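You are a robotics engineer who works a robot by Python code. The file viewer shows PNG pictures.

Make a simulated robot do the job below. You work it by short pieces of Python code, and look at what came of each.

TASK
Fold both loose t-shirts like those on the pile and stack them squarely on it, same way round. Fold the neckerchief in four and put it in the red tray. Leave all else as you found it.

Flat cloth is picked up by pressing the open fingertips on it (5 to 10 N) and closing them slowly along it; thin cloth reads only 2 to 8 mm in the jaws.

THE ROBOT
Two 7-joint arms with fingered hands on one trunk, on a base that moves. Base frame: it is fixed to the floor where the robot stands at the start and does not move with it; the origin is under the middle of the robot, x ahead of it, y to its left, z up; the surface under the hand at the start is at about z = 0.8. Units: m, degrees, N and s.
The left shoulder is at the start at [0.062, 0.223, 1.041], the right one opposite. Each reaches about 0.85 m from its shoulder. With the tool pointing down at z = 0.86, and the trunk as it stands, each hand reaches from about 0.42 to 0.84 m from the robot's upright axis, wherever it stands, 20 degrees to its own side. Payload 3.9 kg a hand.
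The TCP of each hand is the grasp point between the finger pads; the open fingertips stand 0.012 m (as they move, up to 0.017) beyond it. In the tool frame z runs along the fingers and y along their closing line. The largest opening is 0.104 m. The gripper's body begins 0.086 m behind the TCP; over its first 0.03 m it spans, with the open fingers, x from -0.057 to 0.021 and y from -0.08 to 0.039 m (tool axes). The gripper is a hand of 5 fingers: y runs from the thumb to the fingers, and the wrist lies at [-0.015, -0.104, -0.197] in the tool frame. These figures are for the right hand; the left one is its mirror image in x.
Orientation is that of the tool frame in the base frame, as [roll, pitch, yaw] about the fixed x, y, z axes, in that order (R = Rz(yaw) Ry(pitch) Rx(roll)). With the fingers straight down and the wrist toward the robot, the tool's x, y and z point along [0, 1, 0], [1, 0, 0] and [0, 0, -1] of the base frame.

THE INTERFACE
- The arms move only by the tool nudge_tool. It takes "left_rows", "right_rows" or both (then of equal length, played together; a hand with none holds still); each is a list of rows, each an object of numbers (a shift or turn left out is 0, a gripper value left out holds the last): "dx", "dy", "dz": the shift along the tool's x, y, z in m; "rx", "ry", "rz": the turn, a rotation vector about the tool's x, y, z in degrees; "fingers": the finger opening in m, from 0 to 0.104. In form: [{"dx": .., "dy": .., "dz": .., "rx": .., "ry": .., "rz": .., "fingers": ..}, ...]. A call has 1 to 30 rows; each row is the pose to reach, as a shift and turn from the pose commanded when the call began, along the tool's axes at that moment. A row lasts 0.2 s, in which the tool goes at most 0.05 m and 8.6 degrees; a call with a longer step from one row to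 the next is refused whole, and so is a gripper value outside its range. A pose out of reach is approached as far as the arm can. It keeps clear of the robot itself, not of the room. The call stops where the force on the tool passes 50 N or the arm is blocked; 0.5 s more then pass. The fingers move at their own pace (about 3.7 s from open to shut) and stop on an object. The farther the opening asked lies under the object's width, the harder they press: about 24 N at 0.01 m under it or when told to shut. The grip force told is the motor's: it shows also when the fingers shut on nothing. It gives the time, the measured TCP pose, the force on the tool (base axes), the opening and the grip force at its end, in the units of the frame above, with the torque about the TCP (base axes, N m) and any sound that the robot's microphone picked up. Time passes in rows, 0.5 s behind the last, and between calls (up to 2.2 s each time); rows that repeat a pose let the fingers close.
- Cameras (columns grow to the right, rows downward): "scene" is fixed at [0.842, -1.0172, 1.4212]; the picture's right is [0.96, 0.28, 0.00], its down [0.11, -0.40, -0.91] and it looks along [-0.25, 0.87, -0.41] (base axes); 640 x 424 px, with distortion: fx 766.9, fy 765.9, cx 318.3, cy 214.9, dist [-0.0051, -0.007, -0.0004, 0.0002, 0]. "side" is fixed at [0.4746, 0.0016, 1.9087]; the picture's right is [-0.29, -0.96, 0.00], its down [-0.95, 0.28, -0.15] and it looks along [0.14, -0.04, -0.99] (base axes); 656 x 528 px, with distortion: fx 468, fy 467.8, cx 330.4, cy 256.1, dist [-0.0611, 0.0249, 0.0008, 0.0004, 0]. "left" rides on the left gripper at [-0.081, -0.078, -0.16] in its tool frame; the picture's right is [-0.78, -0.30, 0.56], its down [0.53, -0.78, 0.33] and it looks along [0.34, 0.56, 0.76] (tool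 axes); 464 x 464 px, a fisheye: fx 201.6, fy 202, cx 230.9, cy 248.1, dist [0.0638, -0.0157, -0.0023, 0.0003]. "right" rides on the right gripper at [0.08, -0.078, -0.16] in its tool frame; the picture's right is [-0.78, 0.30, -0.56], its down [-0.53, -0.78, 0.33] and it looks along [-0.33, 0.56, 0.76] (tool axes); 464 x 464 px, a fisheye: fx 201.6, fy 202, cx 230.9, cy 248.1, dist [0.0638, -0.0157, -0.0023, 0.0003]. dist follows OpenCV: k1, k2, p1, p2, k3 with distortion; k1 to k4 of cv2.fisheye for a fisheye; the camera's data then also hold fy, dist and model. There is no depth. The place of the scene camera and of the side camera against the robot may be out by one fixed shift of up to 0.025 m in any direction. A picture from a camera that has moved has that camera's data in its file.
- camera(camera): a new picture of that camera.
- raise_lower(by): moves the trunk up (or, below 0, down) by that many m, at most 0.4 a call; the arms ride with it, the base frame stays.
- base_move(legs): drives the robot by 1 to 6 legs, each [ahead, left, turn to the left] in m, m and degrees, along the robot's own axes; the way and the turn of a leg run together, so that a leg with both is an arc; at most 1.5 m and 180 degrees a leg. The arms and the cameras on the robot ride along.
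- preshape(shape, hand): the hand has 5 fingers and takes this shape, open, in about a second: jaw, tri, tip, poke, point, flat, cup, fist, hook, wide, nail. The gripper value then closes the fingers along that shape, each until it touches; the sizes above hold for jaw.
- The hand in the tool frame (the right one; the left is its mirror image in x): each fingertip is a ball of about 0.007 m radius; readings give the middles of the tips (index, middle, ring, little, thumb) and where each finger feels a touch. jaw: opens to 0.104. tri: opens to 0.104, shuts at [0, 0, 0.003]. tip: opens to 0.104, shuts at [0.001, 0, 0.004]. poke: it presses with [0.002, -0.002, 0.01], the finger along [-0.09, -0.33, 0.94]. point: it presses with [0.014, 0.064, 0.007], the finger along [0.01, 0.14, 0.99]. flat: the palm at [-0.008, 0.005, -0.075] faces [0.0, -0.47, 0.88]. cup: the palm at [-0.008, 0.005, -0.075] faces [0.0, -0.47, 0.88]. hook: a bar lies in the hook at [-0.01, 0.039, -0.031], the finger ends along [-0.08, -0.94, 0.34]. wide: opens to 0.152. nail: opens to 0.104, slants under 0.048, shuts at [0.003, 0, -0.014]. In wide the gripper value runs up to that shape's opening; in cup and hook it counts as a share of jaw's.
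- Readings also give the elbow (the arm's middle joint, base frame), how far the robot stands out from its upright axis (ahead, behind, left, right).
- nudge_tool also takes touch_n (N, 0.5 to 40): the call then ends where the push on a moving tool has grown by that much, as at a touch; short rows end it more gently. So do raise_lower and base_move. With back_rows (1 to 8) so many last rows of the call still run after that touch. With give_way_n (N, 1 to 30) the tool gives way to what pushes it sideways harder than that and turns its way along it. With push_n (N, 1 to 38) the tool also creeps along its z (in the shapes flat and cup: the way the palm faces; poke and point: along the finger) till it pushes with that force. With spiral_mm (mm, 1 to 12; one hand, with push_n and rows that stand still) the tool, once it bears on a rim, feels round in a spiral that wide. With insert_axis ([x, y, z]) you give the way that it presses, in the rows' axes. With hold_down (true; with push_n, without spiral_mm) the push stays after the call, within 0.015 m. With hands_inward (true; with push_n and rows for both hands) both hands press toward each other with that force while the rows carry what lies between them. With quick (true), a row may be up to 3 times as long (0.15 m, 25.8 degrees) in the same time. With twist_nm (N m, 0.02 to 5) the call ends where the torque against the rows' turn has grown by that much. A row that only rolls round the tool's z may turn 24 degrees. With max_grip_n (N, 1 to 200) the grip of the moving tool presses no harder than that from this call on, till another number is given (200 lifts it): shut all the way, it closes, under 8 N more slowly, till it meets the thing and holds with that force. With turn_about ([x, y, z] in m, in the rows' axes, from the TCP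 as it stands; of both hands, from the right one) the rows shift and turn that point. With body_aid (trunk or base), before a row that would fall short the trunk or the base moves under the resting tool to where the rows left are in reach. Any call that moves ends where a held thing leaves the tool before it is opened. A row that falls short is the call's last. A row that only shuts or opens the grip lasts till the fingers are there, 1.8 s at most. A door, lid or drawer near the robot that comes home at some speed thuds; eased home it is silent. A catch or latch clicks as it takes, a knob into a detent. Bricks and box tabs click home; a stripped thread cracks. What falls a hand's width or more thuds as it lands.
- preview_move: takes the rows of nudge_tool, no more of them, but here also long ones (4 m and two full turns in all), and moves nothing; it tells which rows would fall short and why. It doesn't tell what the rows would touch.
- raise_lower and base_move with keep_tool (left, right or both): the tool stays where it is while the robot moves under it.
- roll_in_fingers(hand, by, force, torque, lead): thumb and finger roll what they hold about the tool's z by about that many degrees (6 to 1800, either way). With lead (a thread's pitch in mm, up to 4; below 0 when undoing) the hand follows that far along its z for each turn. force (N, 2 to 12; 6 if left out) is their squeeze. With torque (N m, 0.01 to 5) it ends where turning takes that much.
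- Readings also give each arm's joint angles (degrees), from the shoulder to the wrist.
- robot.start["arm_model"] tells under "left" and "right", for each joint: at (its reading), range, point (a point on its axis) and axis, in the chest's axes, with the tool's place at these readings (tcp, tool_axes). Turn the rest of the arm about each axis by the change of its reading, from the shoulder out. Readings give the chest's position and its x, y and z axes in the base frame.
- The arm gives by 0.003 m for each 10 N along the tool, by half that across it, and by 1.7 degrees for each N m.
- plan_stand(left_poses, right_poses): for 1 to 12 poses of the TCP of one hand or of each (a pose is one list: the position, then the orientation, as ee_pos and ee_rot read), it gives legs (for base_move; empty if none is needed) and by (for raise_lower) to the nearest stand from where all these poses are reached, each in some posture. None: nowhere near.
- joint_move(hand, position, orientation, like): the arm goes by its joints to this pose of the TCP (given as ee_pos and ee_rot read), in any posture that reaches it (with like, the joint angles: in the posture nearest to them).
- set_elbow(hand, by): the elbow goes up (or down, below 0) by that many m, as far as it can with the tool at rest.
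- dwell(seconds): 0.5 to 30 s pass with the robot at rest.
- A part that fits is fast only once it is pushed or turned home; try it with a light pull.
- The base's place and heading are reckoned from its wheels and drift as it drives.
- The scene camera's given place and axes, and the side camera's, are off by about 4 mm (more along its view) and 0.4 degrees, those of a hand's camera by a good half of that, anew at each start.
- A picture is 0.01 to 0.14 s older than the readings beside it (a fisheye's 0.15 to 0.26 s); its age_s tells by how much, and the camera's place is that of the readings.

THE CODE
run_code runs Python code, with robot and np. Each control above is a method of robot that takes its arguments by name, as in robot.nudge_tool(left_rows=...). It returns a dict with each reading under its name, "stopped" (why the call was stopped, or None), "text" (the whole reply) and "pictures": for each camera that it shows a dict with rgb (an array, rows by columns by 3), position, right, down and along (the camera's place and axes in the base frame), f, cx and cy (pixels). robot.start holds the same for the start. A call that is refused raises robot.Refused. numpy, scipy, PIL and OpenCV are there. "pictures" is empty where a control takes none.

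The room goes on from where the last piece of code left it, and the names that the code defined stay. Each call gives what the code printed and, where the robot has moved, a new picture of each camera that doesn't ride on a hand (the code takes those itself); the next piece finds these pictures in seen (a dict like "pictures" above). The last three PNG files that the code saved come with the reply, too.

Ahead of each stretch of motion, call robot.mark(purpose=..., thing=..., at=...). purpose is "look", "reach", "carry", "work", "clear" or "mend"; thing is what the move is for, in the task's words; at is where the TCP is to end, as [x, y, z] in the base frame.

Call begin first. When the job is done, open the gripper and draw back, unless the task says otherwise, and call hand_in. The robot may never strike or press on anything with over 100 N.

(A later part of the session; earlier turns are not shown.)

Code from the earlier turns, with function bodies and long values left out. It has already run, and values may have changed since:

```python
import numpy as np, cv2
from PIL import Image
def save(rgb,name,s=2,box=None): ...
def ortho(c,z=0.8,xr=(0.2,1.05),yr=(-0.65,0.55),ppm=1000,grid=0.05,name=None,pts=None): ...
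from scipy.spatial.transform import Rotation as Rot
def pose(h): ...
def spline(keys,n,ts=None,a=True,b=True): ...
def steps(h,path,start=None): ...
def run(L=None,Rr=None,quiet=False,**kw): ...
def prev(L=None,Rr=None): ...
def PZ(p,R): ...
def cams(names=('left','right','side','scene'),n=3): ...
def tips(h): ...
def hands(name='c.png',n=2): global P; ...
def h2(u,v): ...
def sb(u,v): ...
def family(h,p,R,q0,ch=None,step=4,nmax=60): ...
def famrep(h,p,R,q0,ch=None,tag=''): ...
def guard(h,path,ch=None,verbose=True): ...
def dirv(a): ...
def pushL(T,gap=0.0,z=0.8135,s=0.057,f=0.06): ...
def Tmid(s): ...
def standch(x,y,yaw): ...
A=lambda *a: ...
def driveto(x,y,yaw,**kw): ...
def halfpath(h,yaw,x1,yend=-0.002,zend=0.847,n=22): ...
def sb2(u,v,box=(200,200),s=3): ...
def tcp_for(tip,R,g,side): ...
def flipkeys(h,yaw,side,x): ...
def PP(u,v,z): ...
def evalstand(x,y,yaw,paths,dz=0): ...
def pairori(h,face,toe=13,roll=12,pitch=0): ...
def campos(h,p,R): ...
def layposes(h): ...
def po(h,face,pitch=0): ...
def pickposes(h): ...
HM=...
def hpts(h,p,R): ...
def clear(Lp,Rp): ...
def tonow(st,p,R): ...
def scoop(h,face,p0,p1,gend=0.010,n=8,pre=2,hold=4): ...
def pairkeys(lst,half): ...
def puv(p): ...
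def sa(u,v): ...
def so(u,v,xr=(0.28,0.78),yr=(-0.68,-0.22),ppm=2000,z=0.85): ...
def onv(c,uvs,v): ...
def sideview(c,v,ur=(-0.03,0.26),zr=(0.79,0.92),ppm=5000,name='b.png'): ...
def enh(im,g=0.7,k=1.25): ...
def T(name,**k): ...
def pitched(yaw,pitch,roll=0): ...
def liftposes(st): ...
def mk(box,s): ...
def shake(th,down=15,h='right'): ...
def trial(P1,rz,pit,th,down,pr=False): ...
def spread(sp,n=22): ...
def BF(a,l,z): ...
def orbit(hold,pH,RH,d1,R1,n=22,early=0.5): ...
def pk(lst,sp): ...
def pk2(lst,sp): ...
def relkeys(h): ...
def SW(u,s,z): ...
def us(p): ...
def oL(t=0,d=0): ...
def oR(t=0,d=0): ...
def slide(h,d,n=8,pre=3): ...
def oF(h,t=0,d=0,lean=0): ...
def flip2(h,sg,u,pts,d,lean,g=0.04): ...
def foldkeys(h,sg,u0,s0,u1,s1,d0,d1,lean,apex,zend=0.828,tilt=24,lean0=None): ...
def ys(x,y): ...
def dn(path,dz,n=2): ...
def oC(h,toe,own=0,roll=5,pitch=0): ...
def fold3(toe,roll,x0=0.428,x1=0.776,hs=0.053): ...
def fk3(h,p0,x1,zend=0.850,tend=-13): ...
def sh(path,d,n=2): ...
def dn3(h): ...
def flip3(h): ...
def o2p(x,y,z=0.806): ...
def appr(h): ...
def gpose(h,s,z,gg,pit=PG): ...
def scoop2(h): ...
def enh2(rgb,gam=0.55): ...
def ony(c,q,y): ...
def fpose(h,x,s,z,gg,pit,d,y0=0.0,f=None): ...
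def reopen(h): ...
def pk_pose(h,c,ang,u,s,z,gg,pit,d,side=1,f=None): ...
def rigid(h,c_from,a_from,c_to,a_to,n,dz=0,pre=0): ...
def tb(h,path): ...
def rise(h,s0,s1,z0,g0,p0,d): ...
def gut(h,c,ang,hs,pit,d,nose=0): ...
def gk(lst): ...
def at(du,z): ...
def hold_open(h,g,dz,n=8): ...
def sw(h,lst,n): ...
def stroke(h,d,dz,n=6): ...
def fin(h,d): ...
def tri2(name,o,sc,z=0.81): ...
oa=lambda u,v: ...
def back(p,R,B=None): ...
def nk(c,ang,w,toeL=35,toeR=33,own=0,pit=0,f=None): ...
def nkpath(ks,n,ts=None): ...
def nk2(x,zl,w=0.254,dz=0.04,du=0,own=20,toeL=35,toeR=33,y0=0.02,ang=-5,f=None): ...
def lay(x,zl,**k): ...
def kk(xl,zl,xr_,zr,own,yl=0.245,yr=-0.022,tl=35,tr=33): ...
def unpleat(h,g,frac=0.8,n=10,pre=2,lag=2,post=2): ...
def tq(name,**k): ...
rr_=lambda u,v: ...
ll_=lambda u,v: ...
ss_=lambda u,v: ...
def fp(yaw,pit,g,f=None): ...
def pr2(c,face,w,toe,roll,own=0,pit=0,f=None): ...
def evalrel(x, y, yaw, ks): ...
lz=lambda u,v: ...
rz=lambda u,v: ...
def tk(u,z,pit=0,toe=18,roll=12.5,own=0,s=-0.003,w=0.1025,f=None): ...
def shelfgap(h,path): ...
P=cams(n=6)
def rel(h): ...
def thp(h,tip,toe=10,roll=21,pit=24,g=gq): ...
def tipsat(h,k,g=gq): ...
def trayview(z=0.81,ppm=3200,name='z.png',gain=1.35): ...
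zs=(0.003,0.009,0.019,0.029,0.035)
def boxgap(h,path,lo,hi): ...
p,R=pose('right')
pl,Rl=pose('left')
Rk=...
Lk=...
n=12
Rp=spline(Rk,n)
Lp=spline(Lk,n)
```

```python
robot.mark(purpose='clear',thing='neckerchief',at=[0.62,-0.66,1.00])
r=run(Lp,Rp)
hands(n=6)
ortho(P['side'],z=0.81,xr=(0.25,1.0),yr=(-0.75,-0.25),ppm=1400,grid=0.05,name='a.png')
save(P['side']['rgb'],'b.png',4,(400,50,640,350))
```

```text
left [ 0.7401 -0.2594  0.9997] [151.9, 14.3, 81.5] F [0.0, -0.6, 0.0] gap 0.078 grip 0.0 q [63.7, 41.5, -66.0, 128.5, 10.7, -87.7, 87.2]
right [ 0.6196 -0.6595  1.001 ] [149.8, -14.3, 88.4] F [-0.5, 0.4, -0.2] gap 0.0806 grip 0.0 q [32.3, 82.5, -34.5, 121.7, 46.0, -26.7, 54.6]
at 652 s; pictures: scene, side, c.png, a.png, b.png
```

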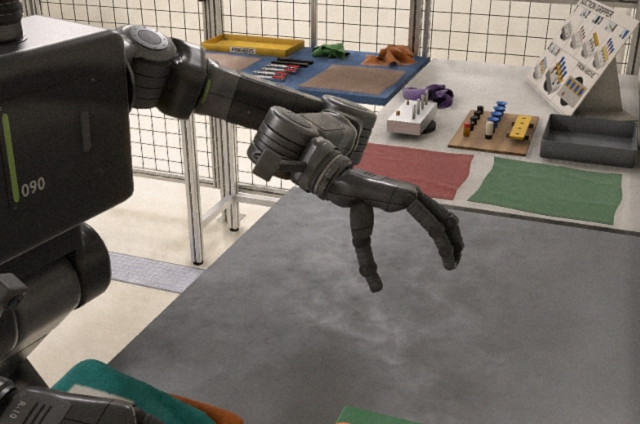

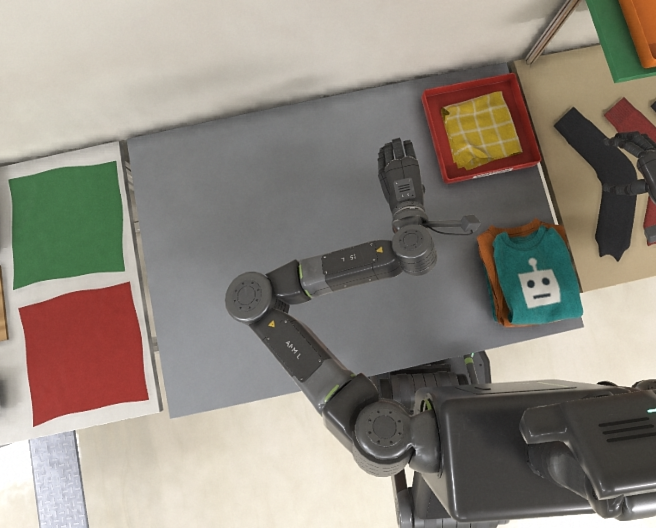

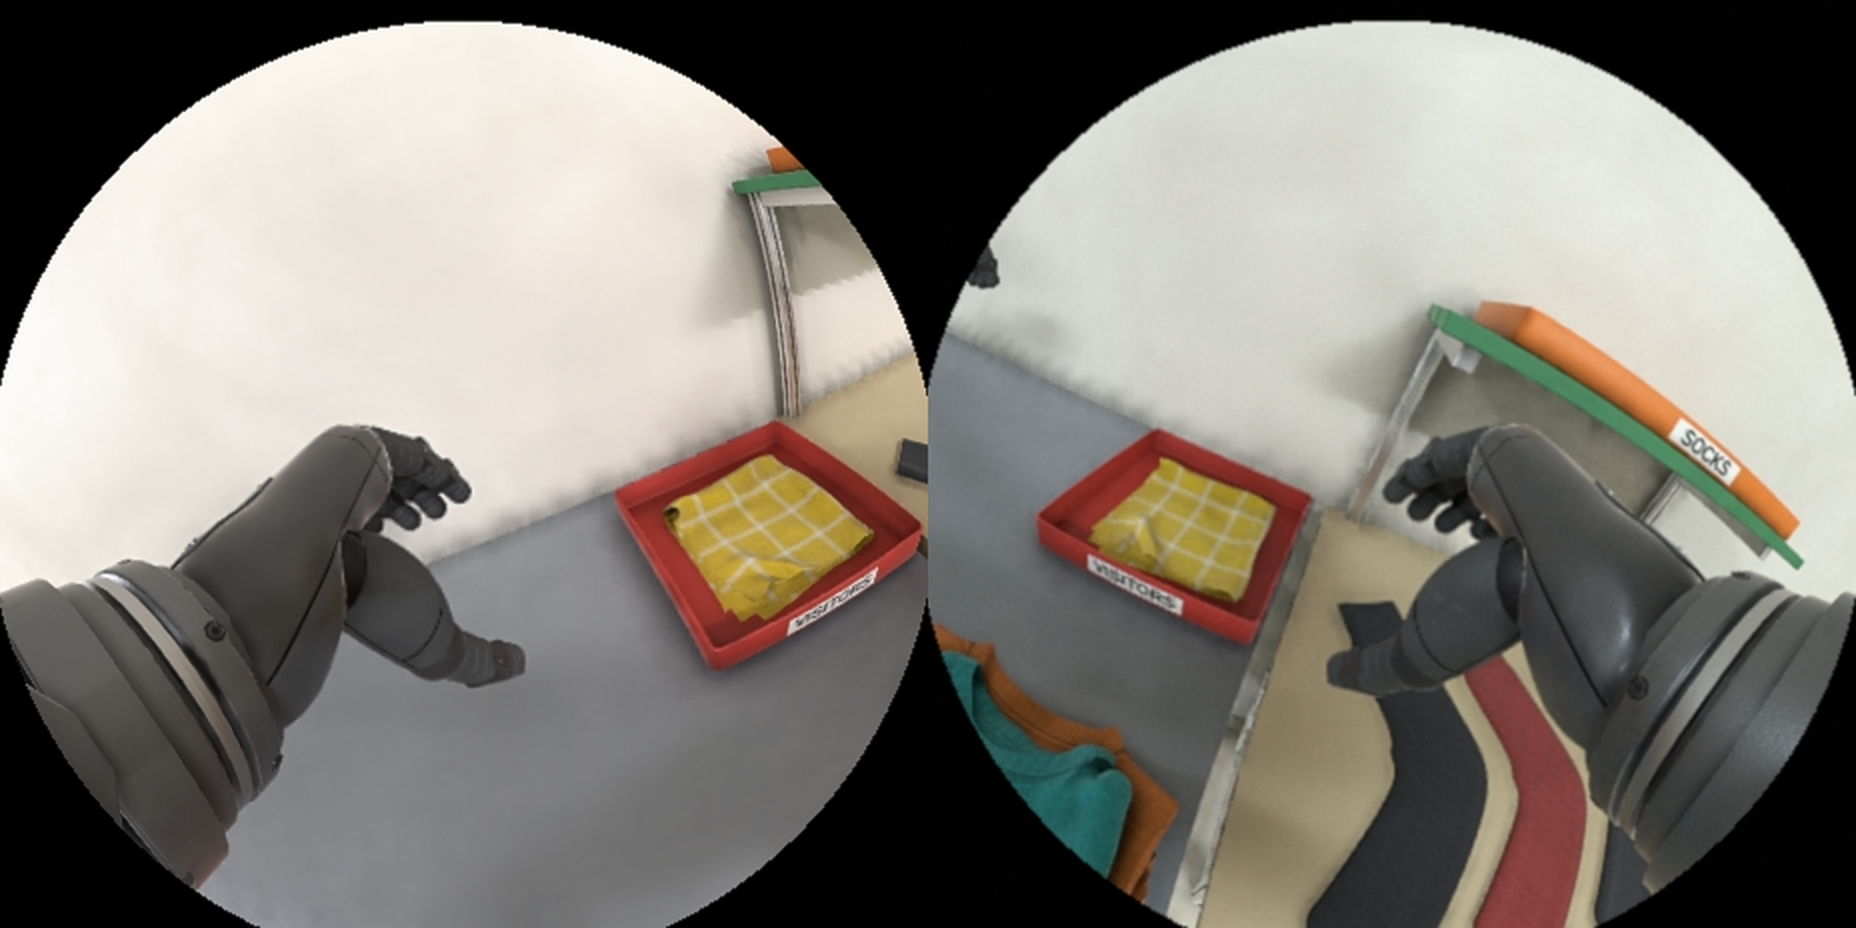

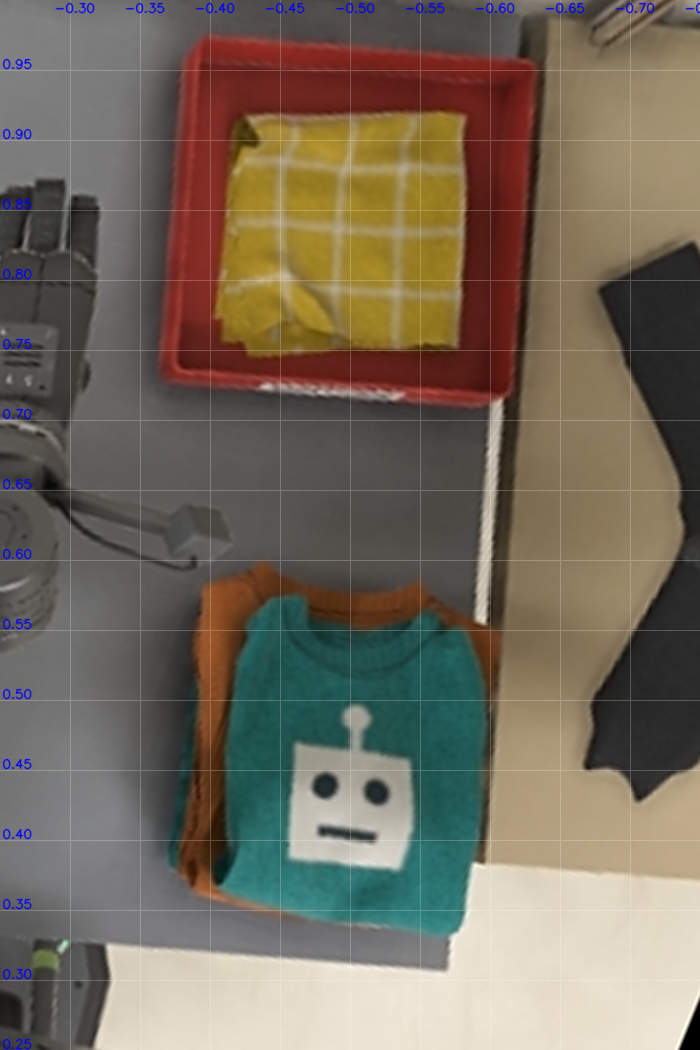

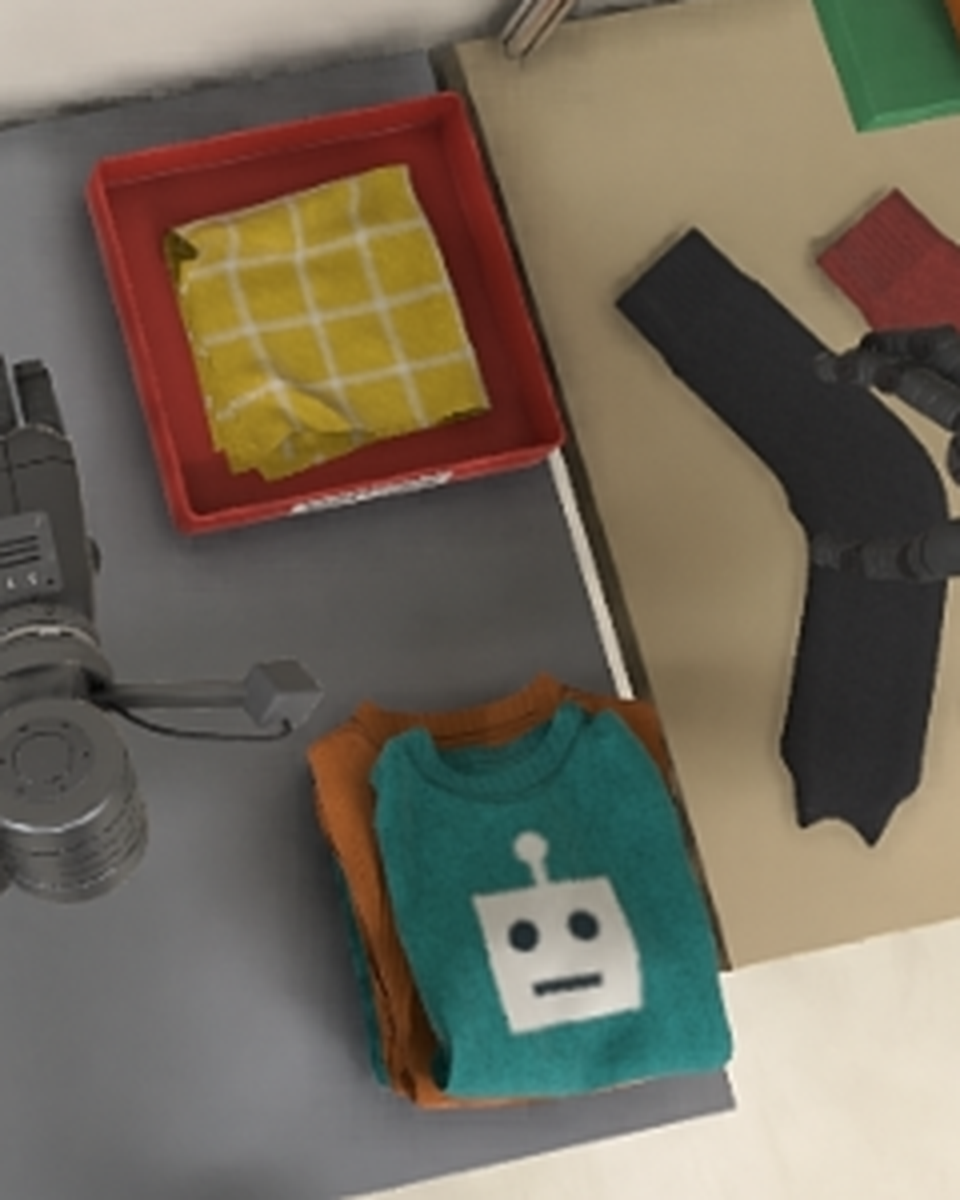

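```python
st=robot.start['pictures']
Pn_=cams(n=4)
Image.fromarray(np.hstack([st['side']['rgb'],Pn_['side']['rgb']])).resize((1968,792),Image.LANCZOS).save('a.png')
Image.fromarray(np.hstack([st['scene']['rgb'],Pn_['scene']['rgb']])).resize((1920,636),Image.LANCZOS).save('b.png')
a=np.array(Image.fromarray(st['side']['rgb']).crop((400,50,640,350)).resize((840,1050),Image.LANCZOS)); b=np.array(Image.fromarray(Pn_['side']['rgb']).crop((400,50,640,350)).resize((840,1050),Image.LANCZOS))
Image.fromarray(np.hstack([a,b])).save('z.png')
```

```text
at 652 s; pictures: a.png, b.png, z.png
```

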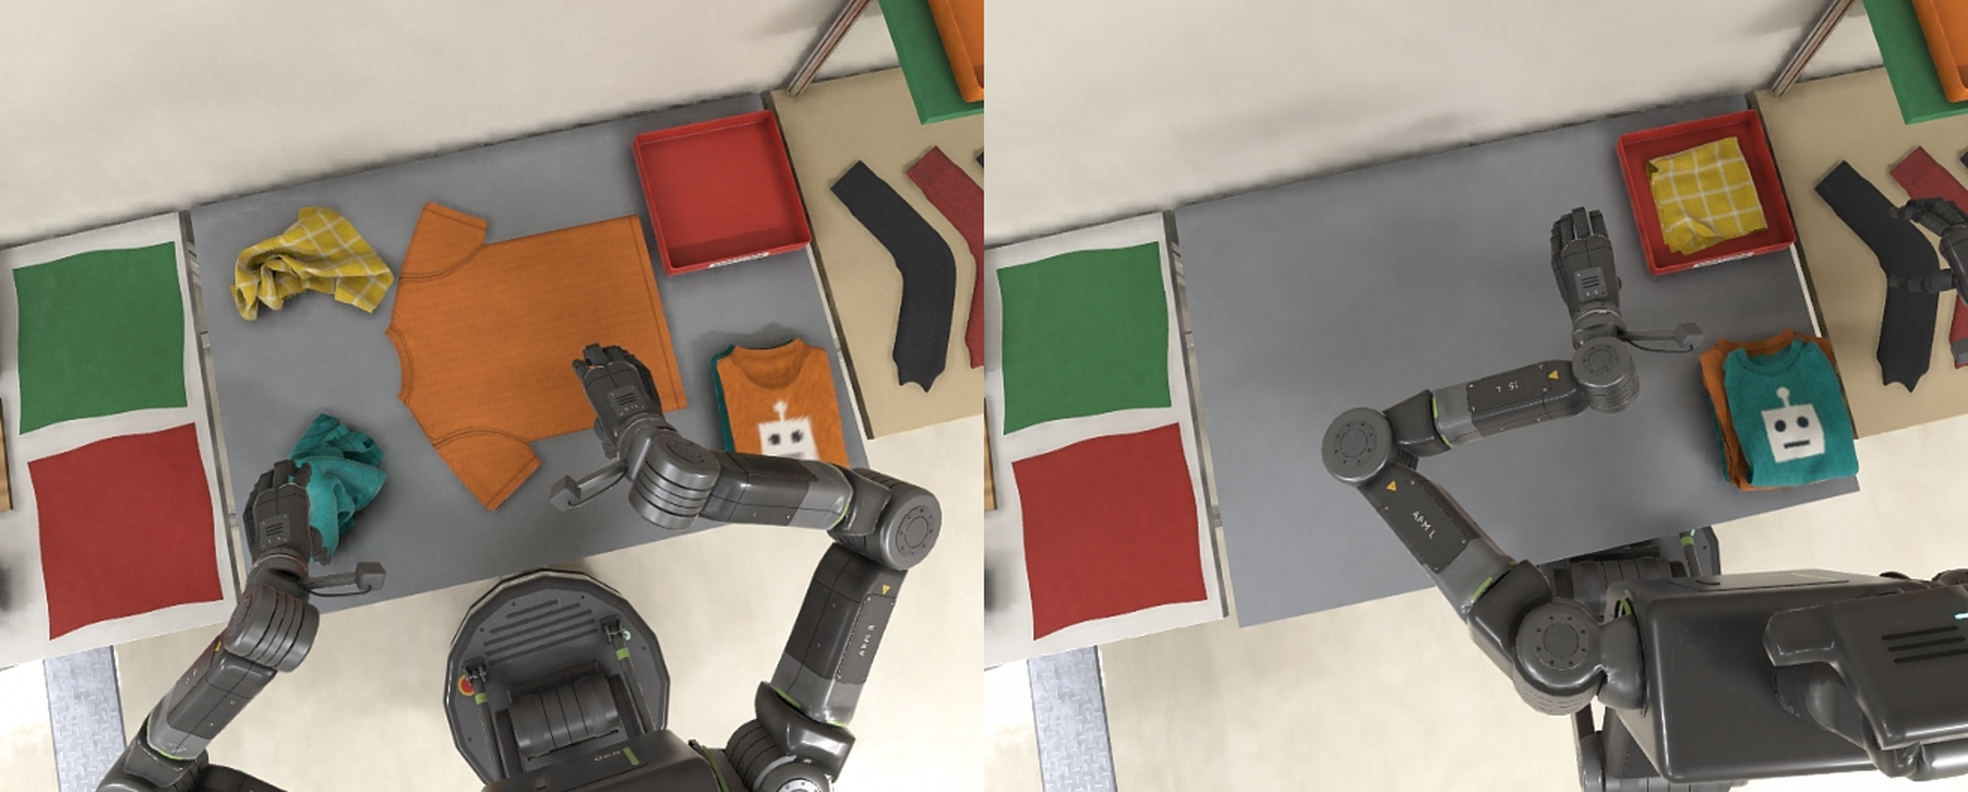

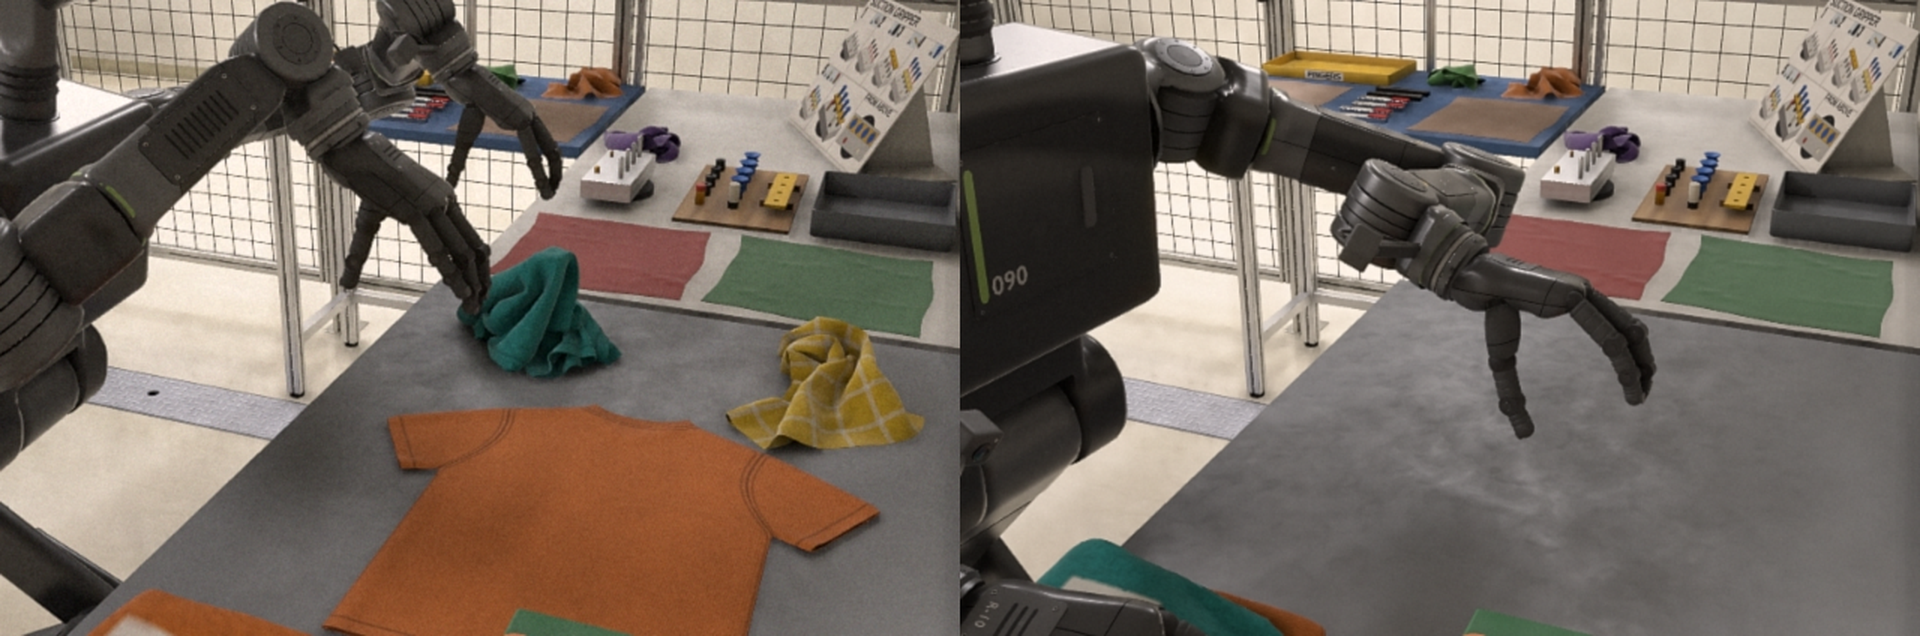

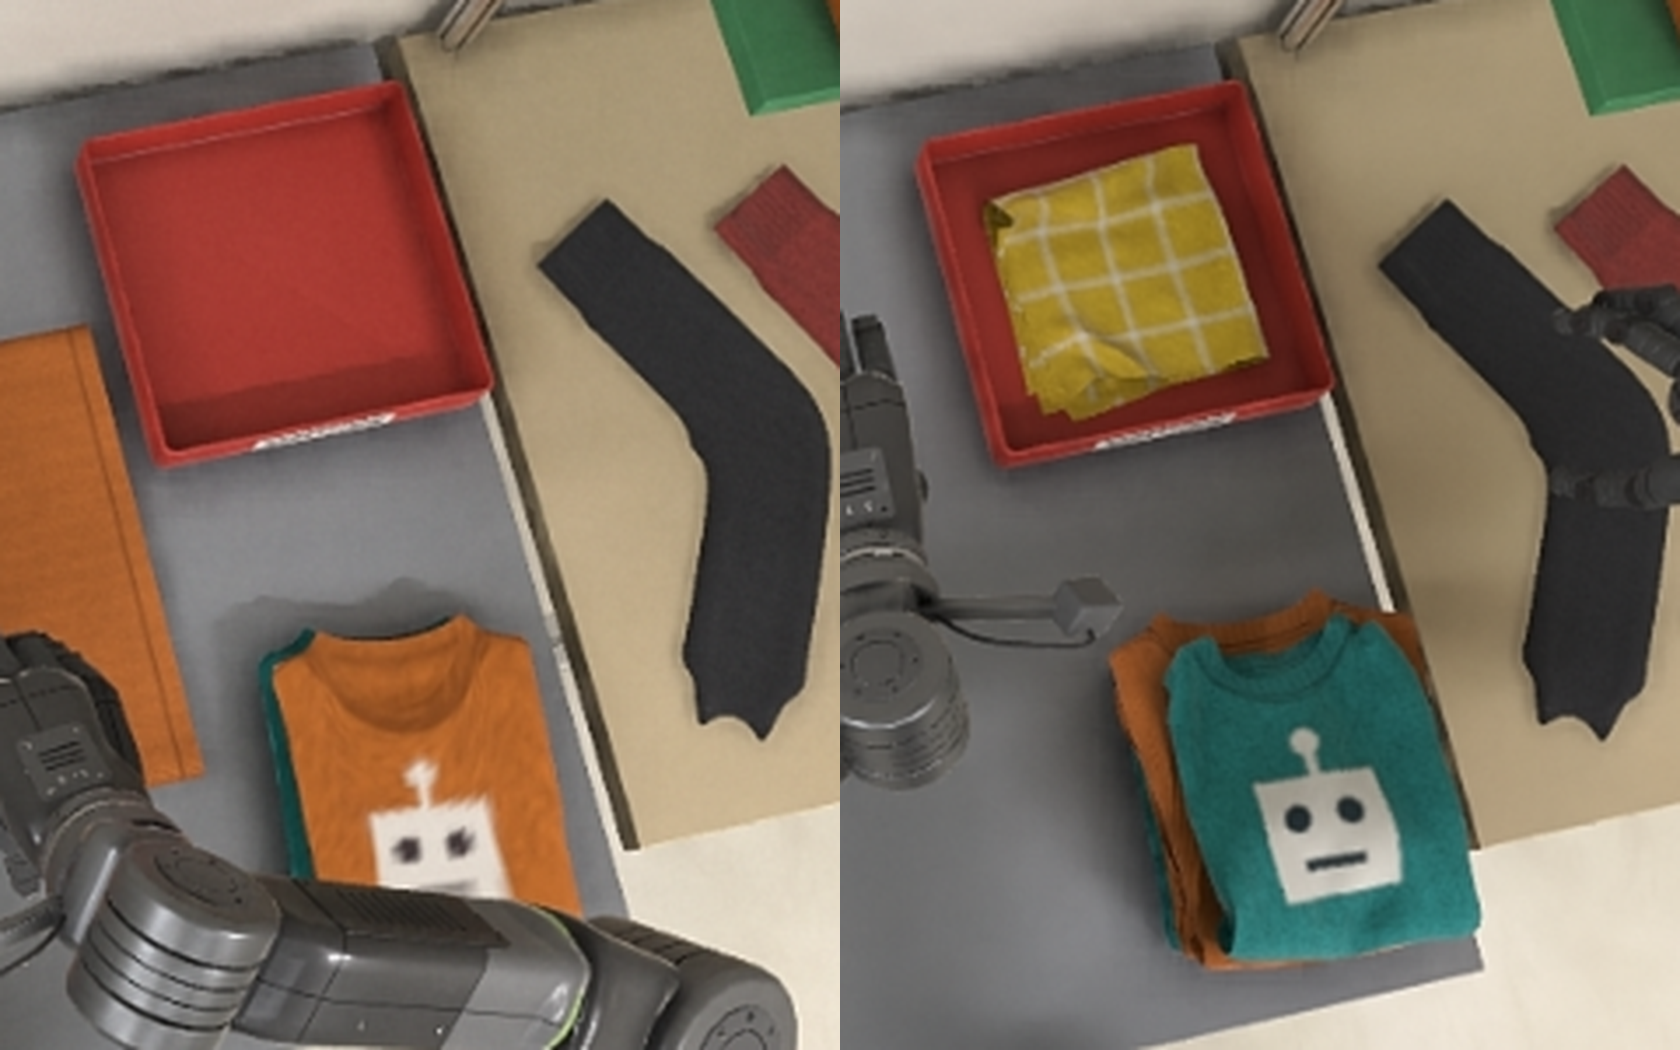

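Request:
hand_in()

```text
Handed in.
```

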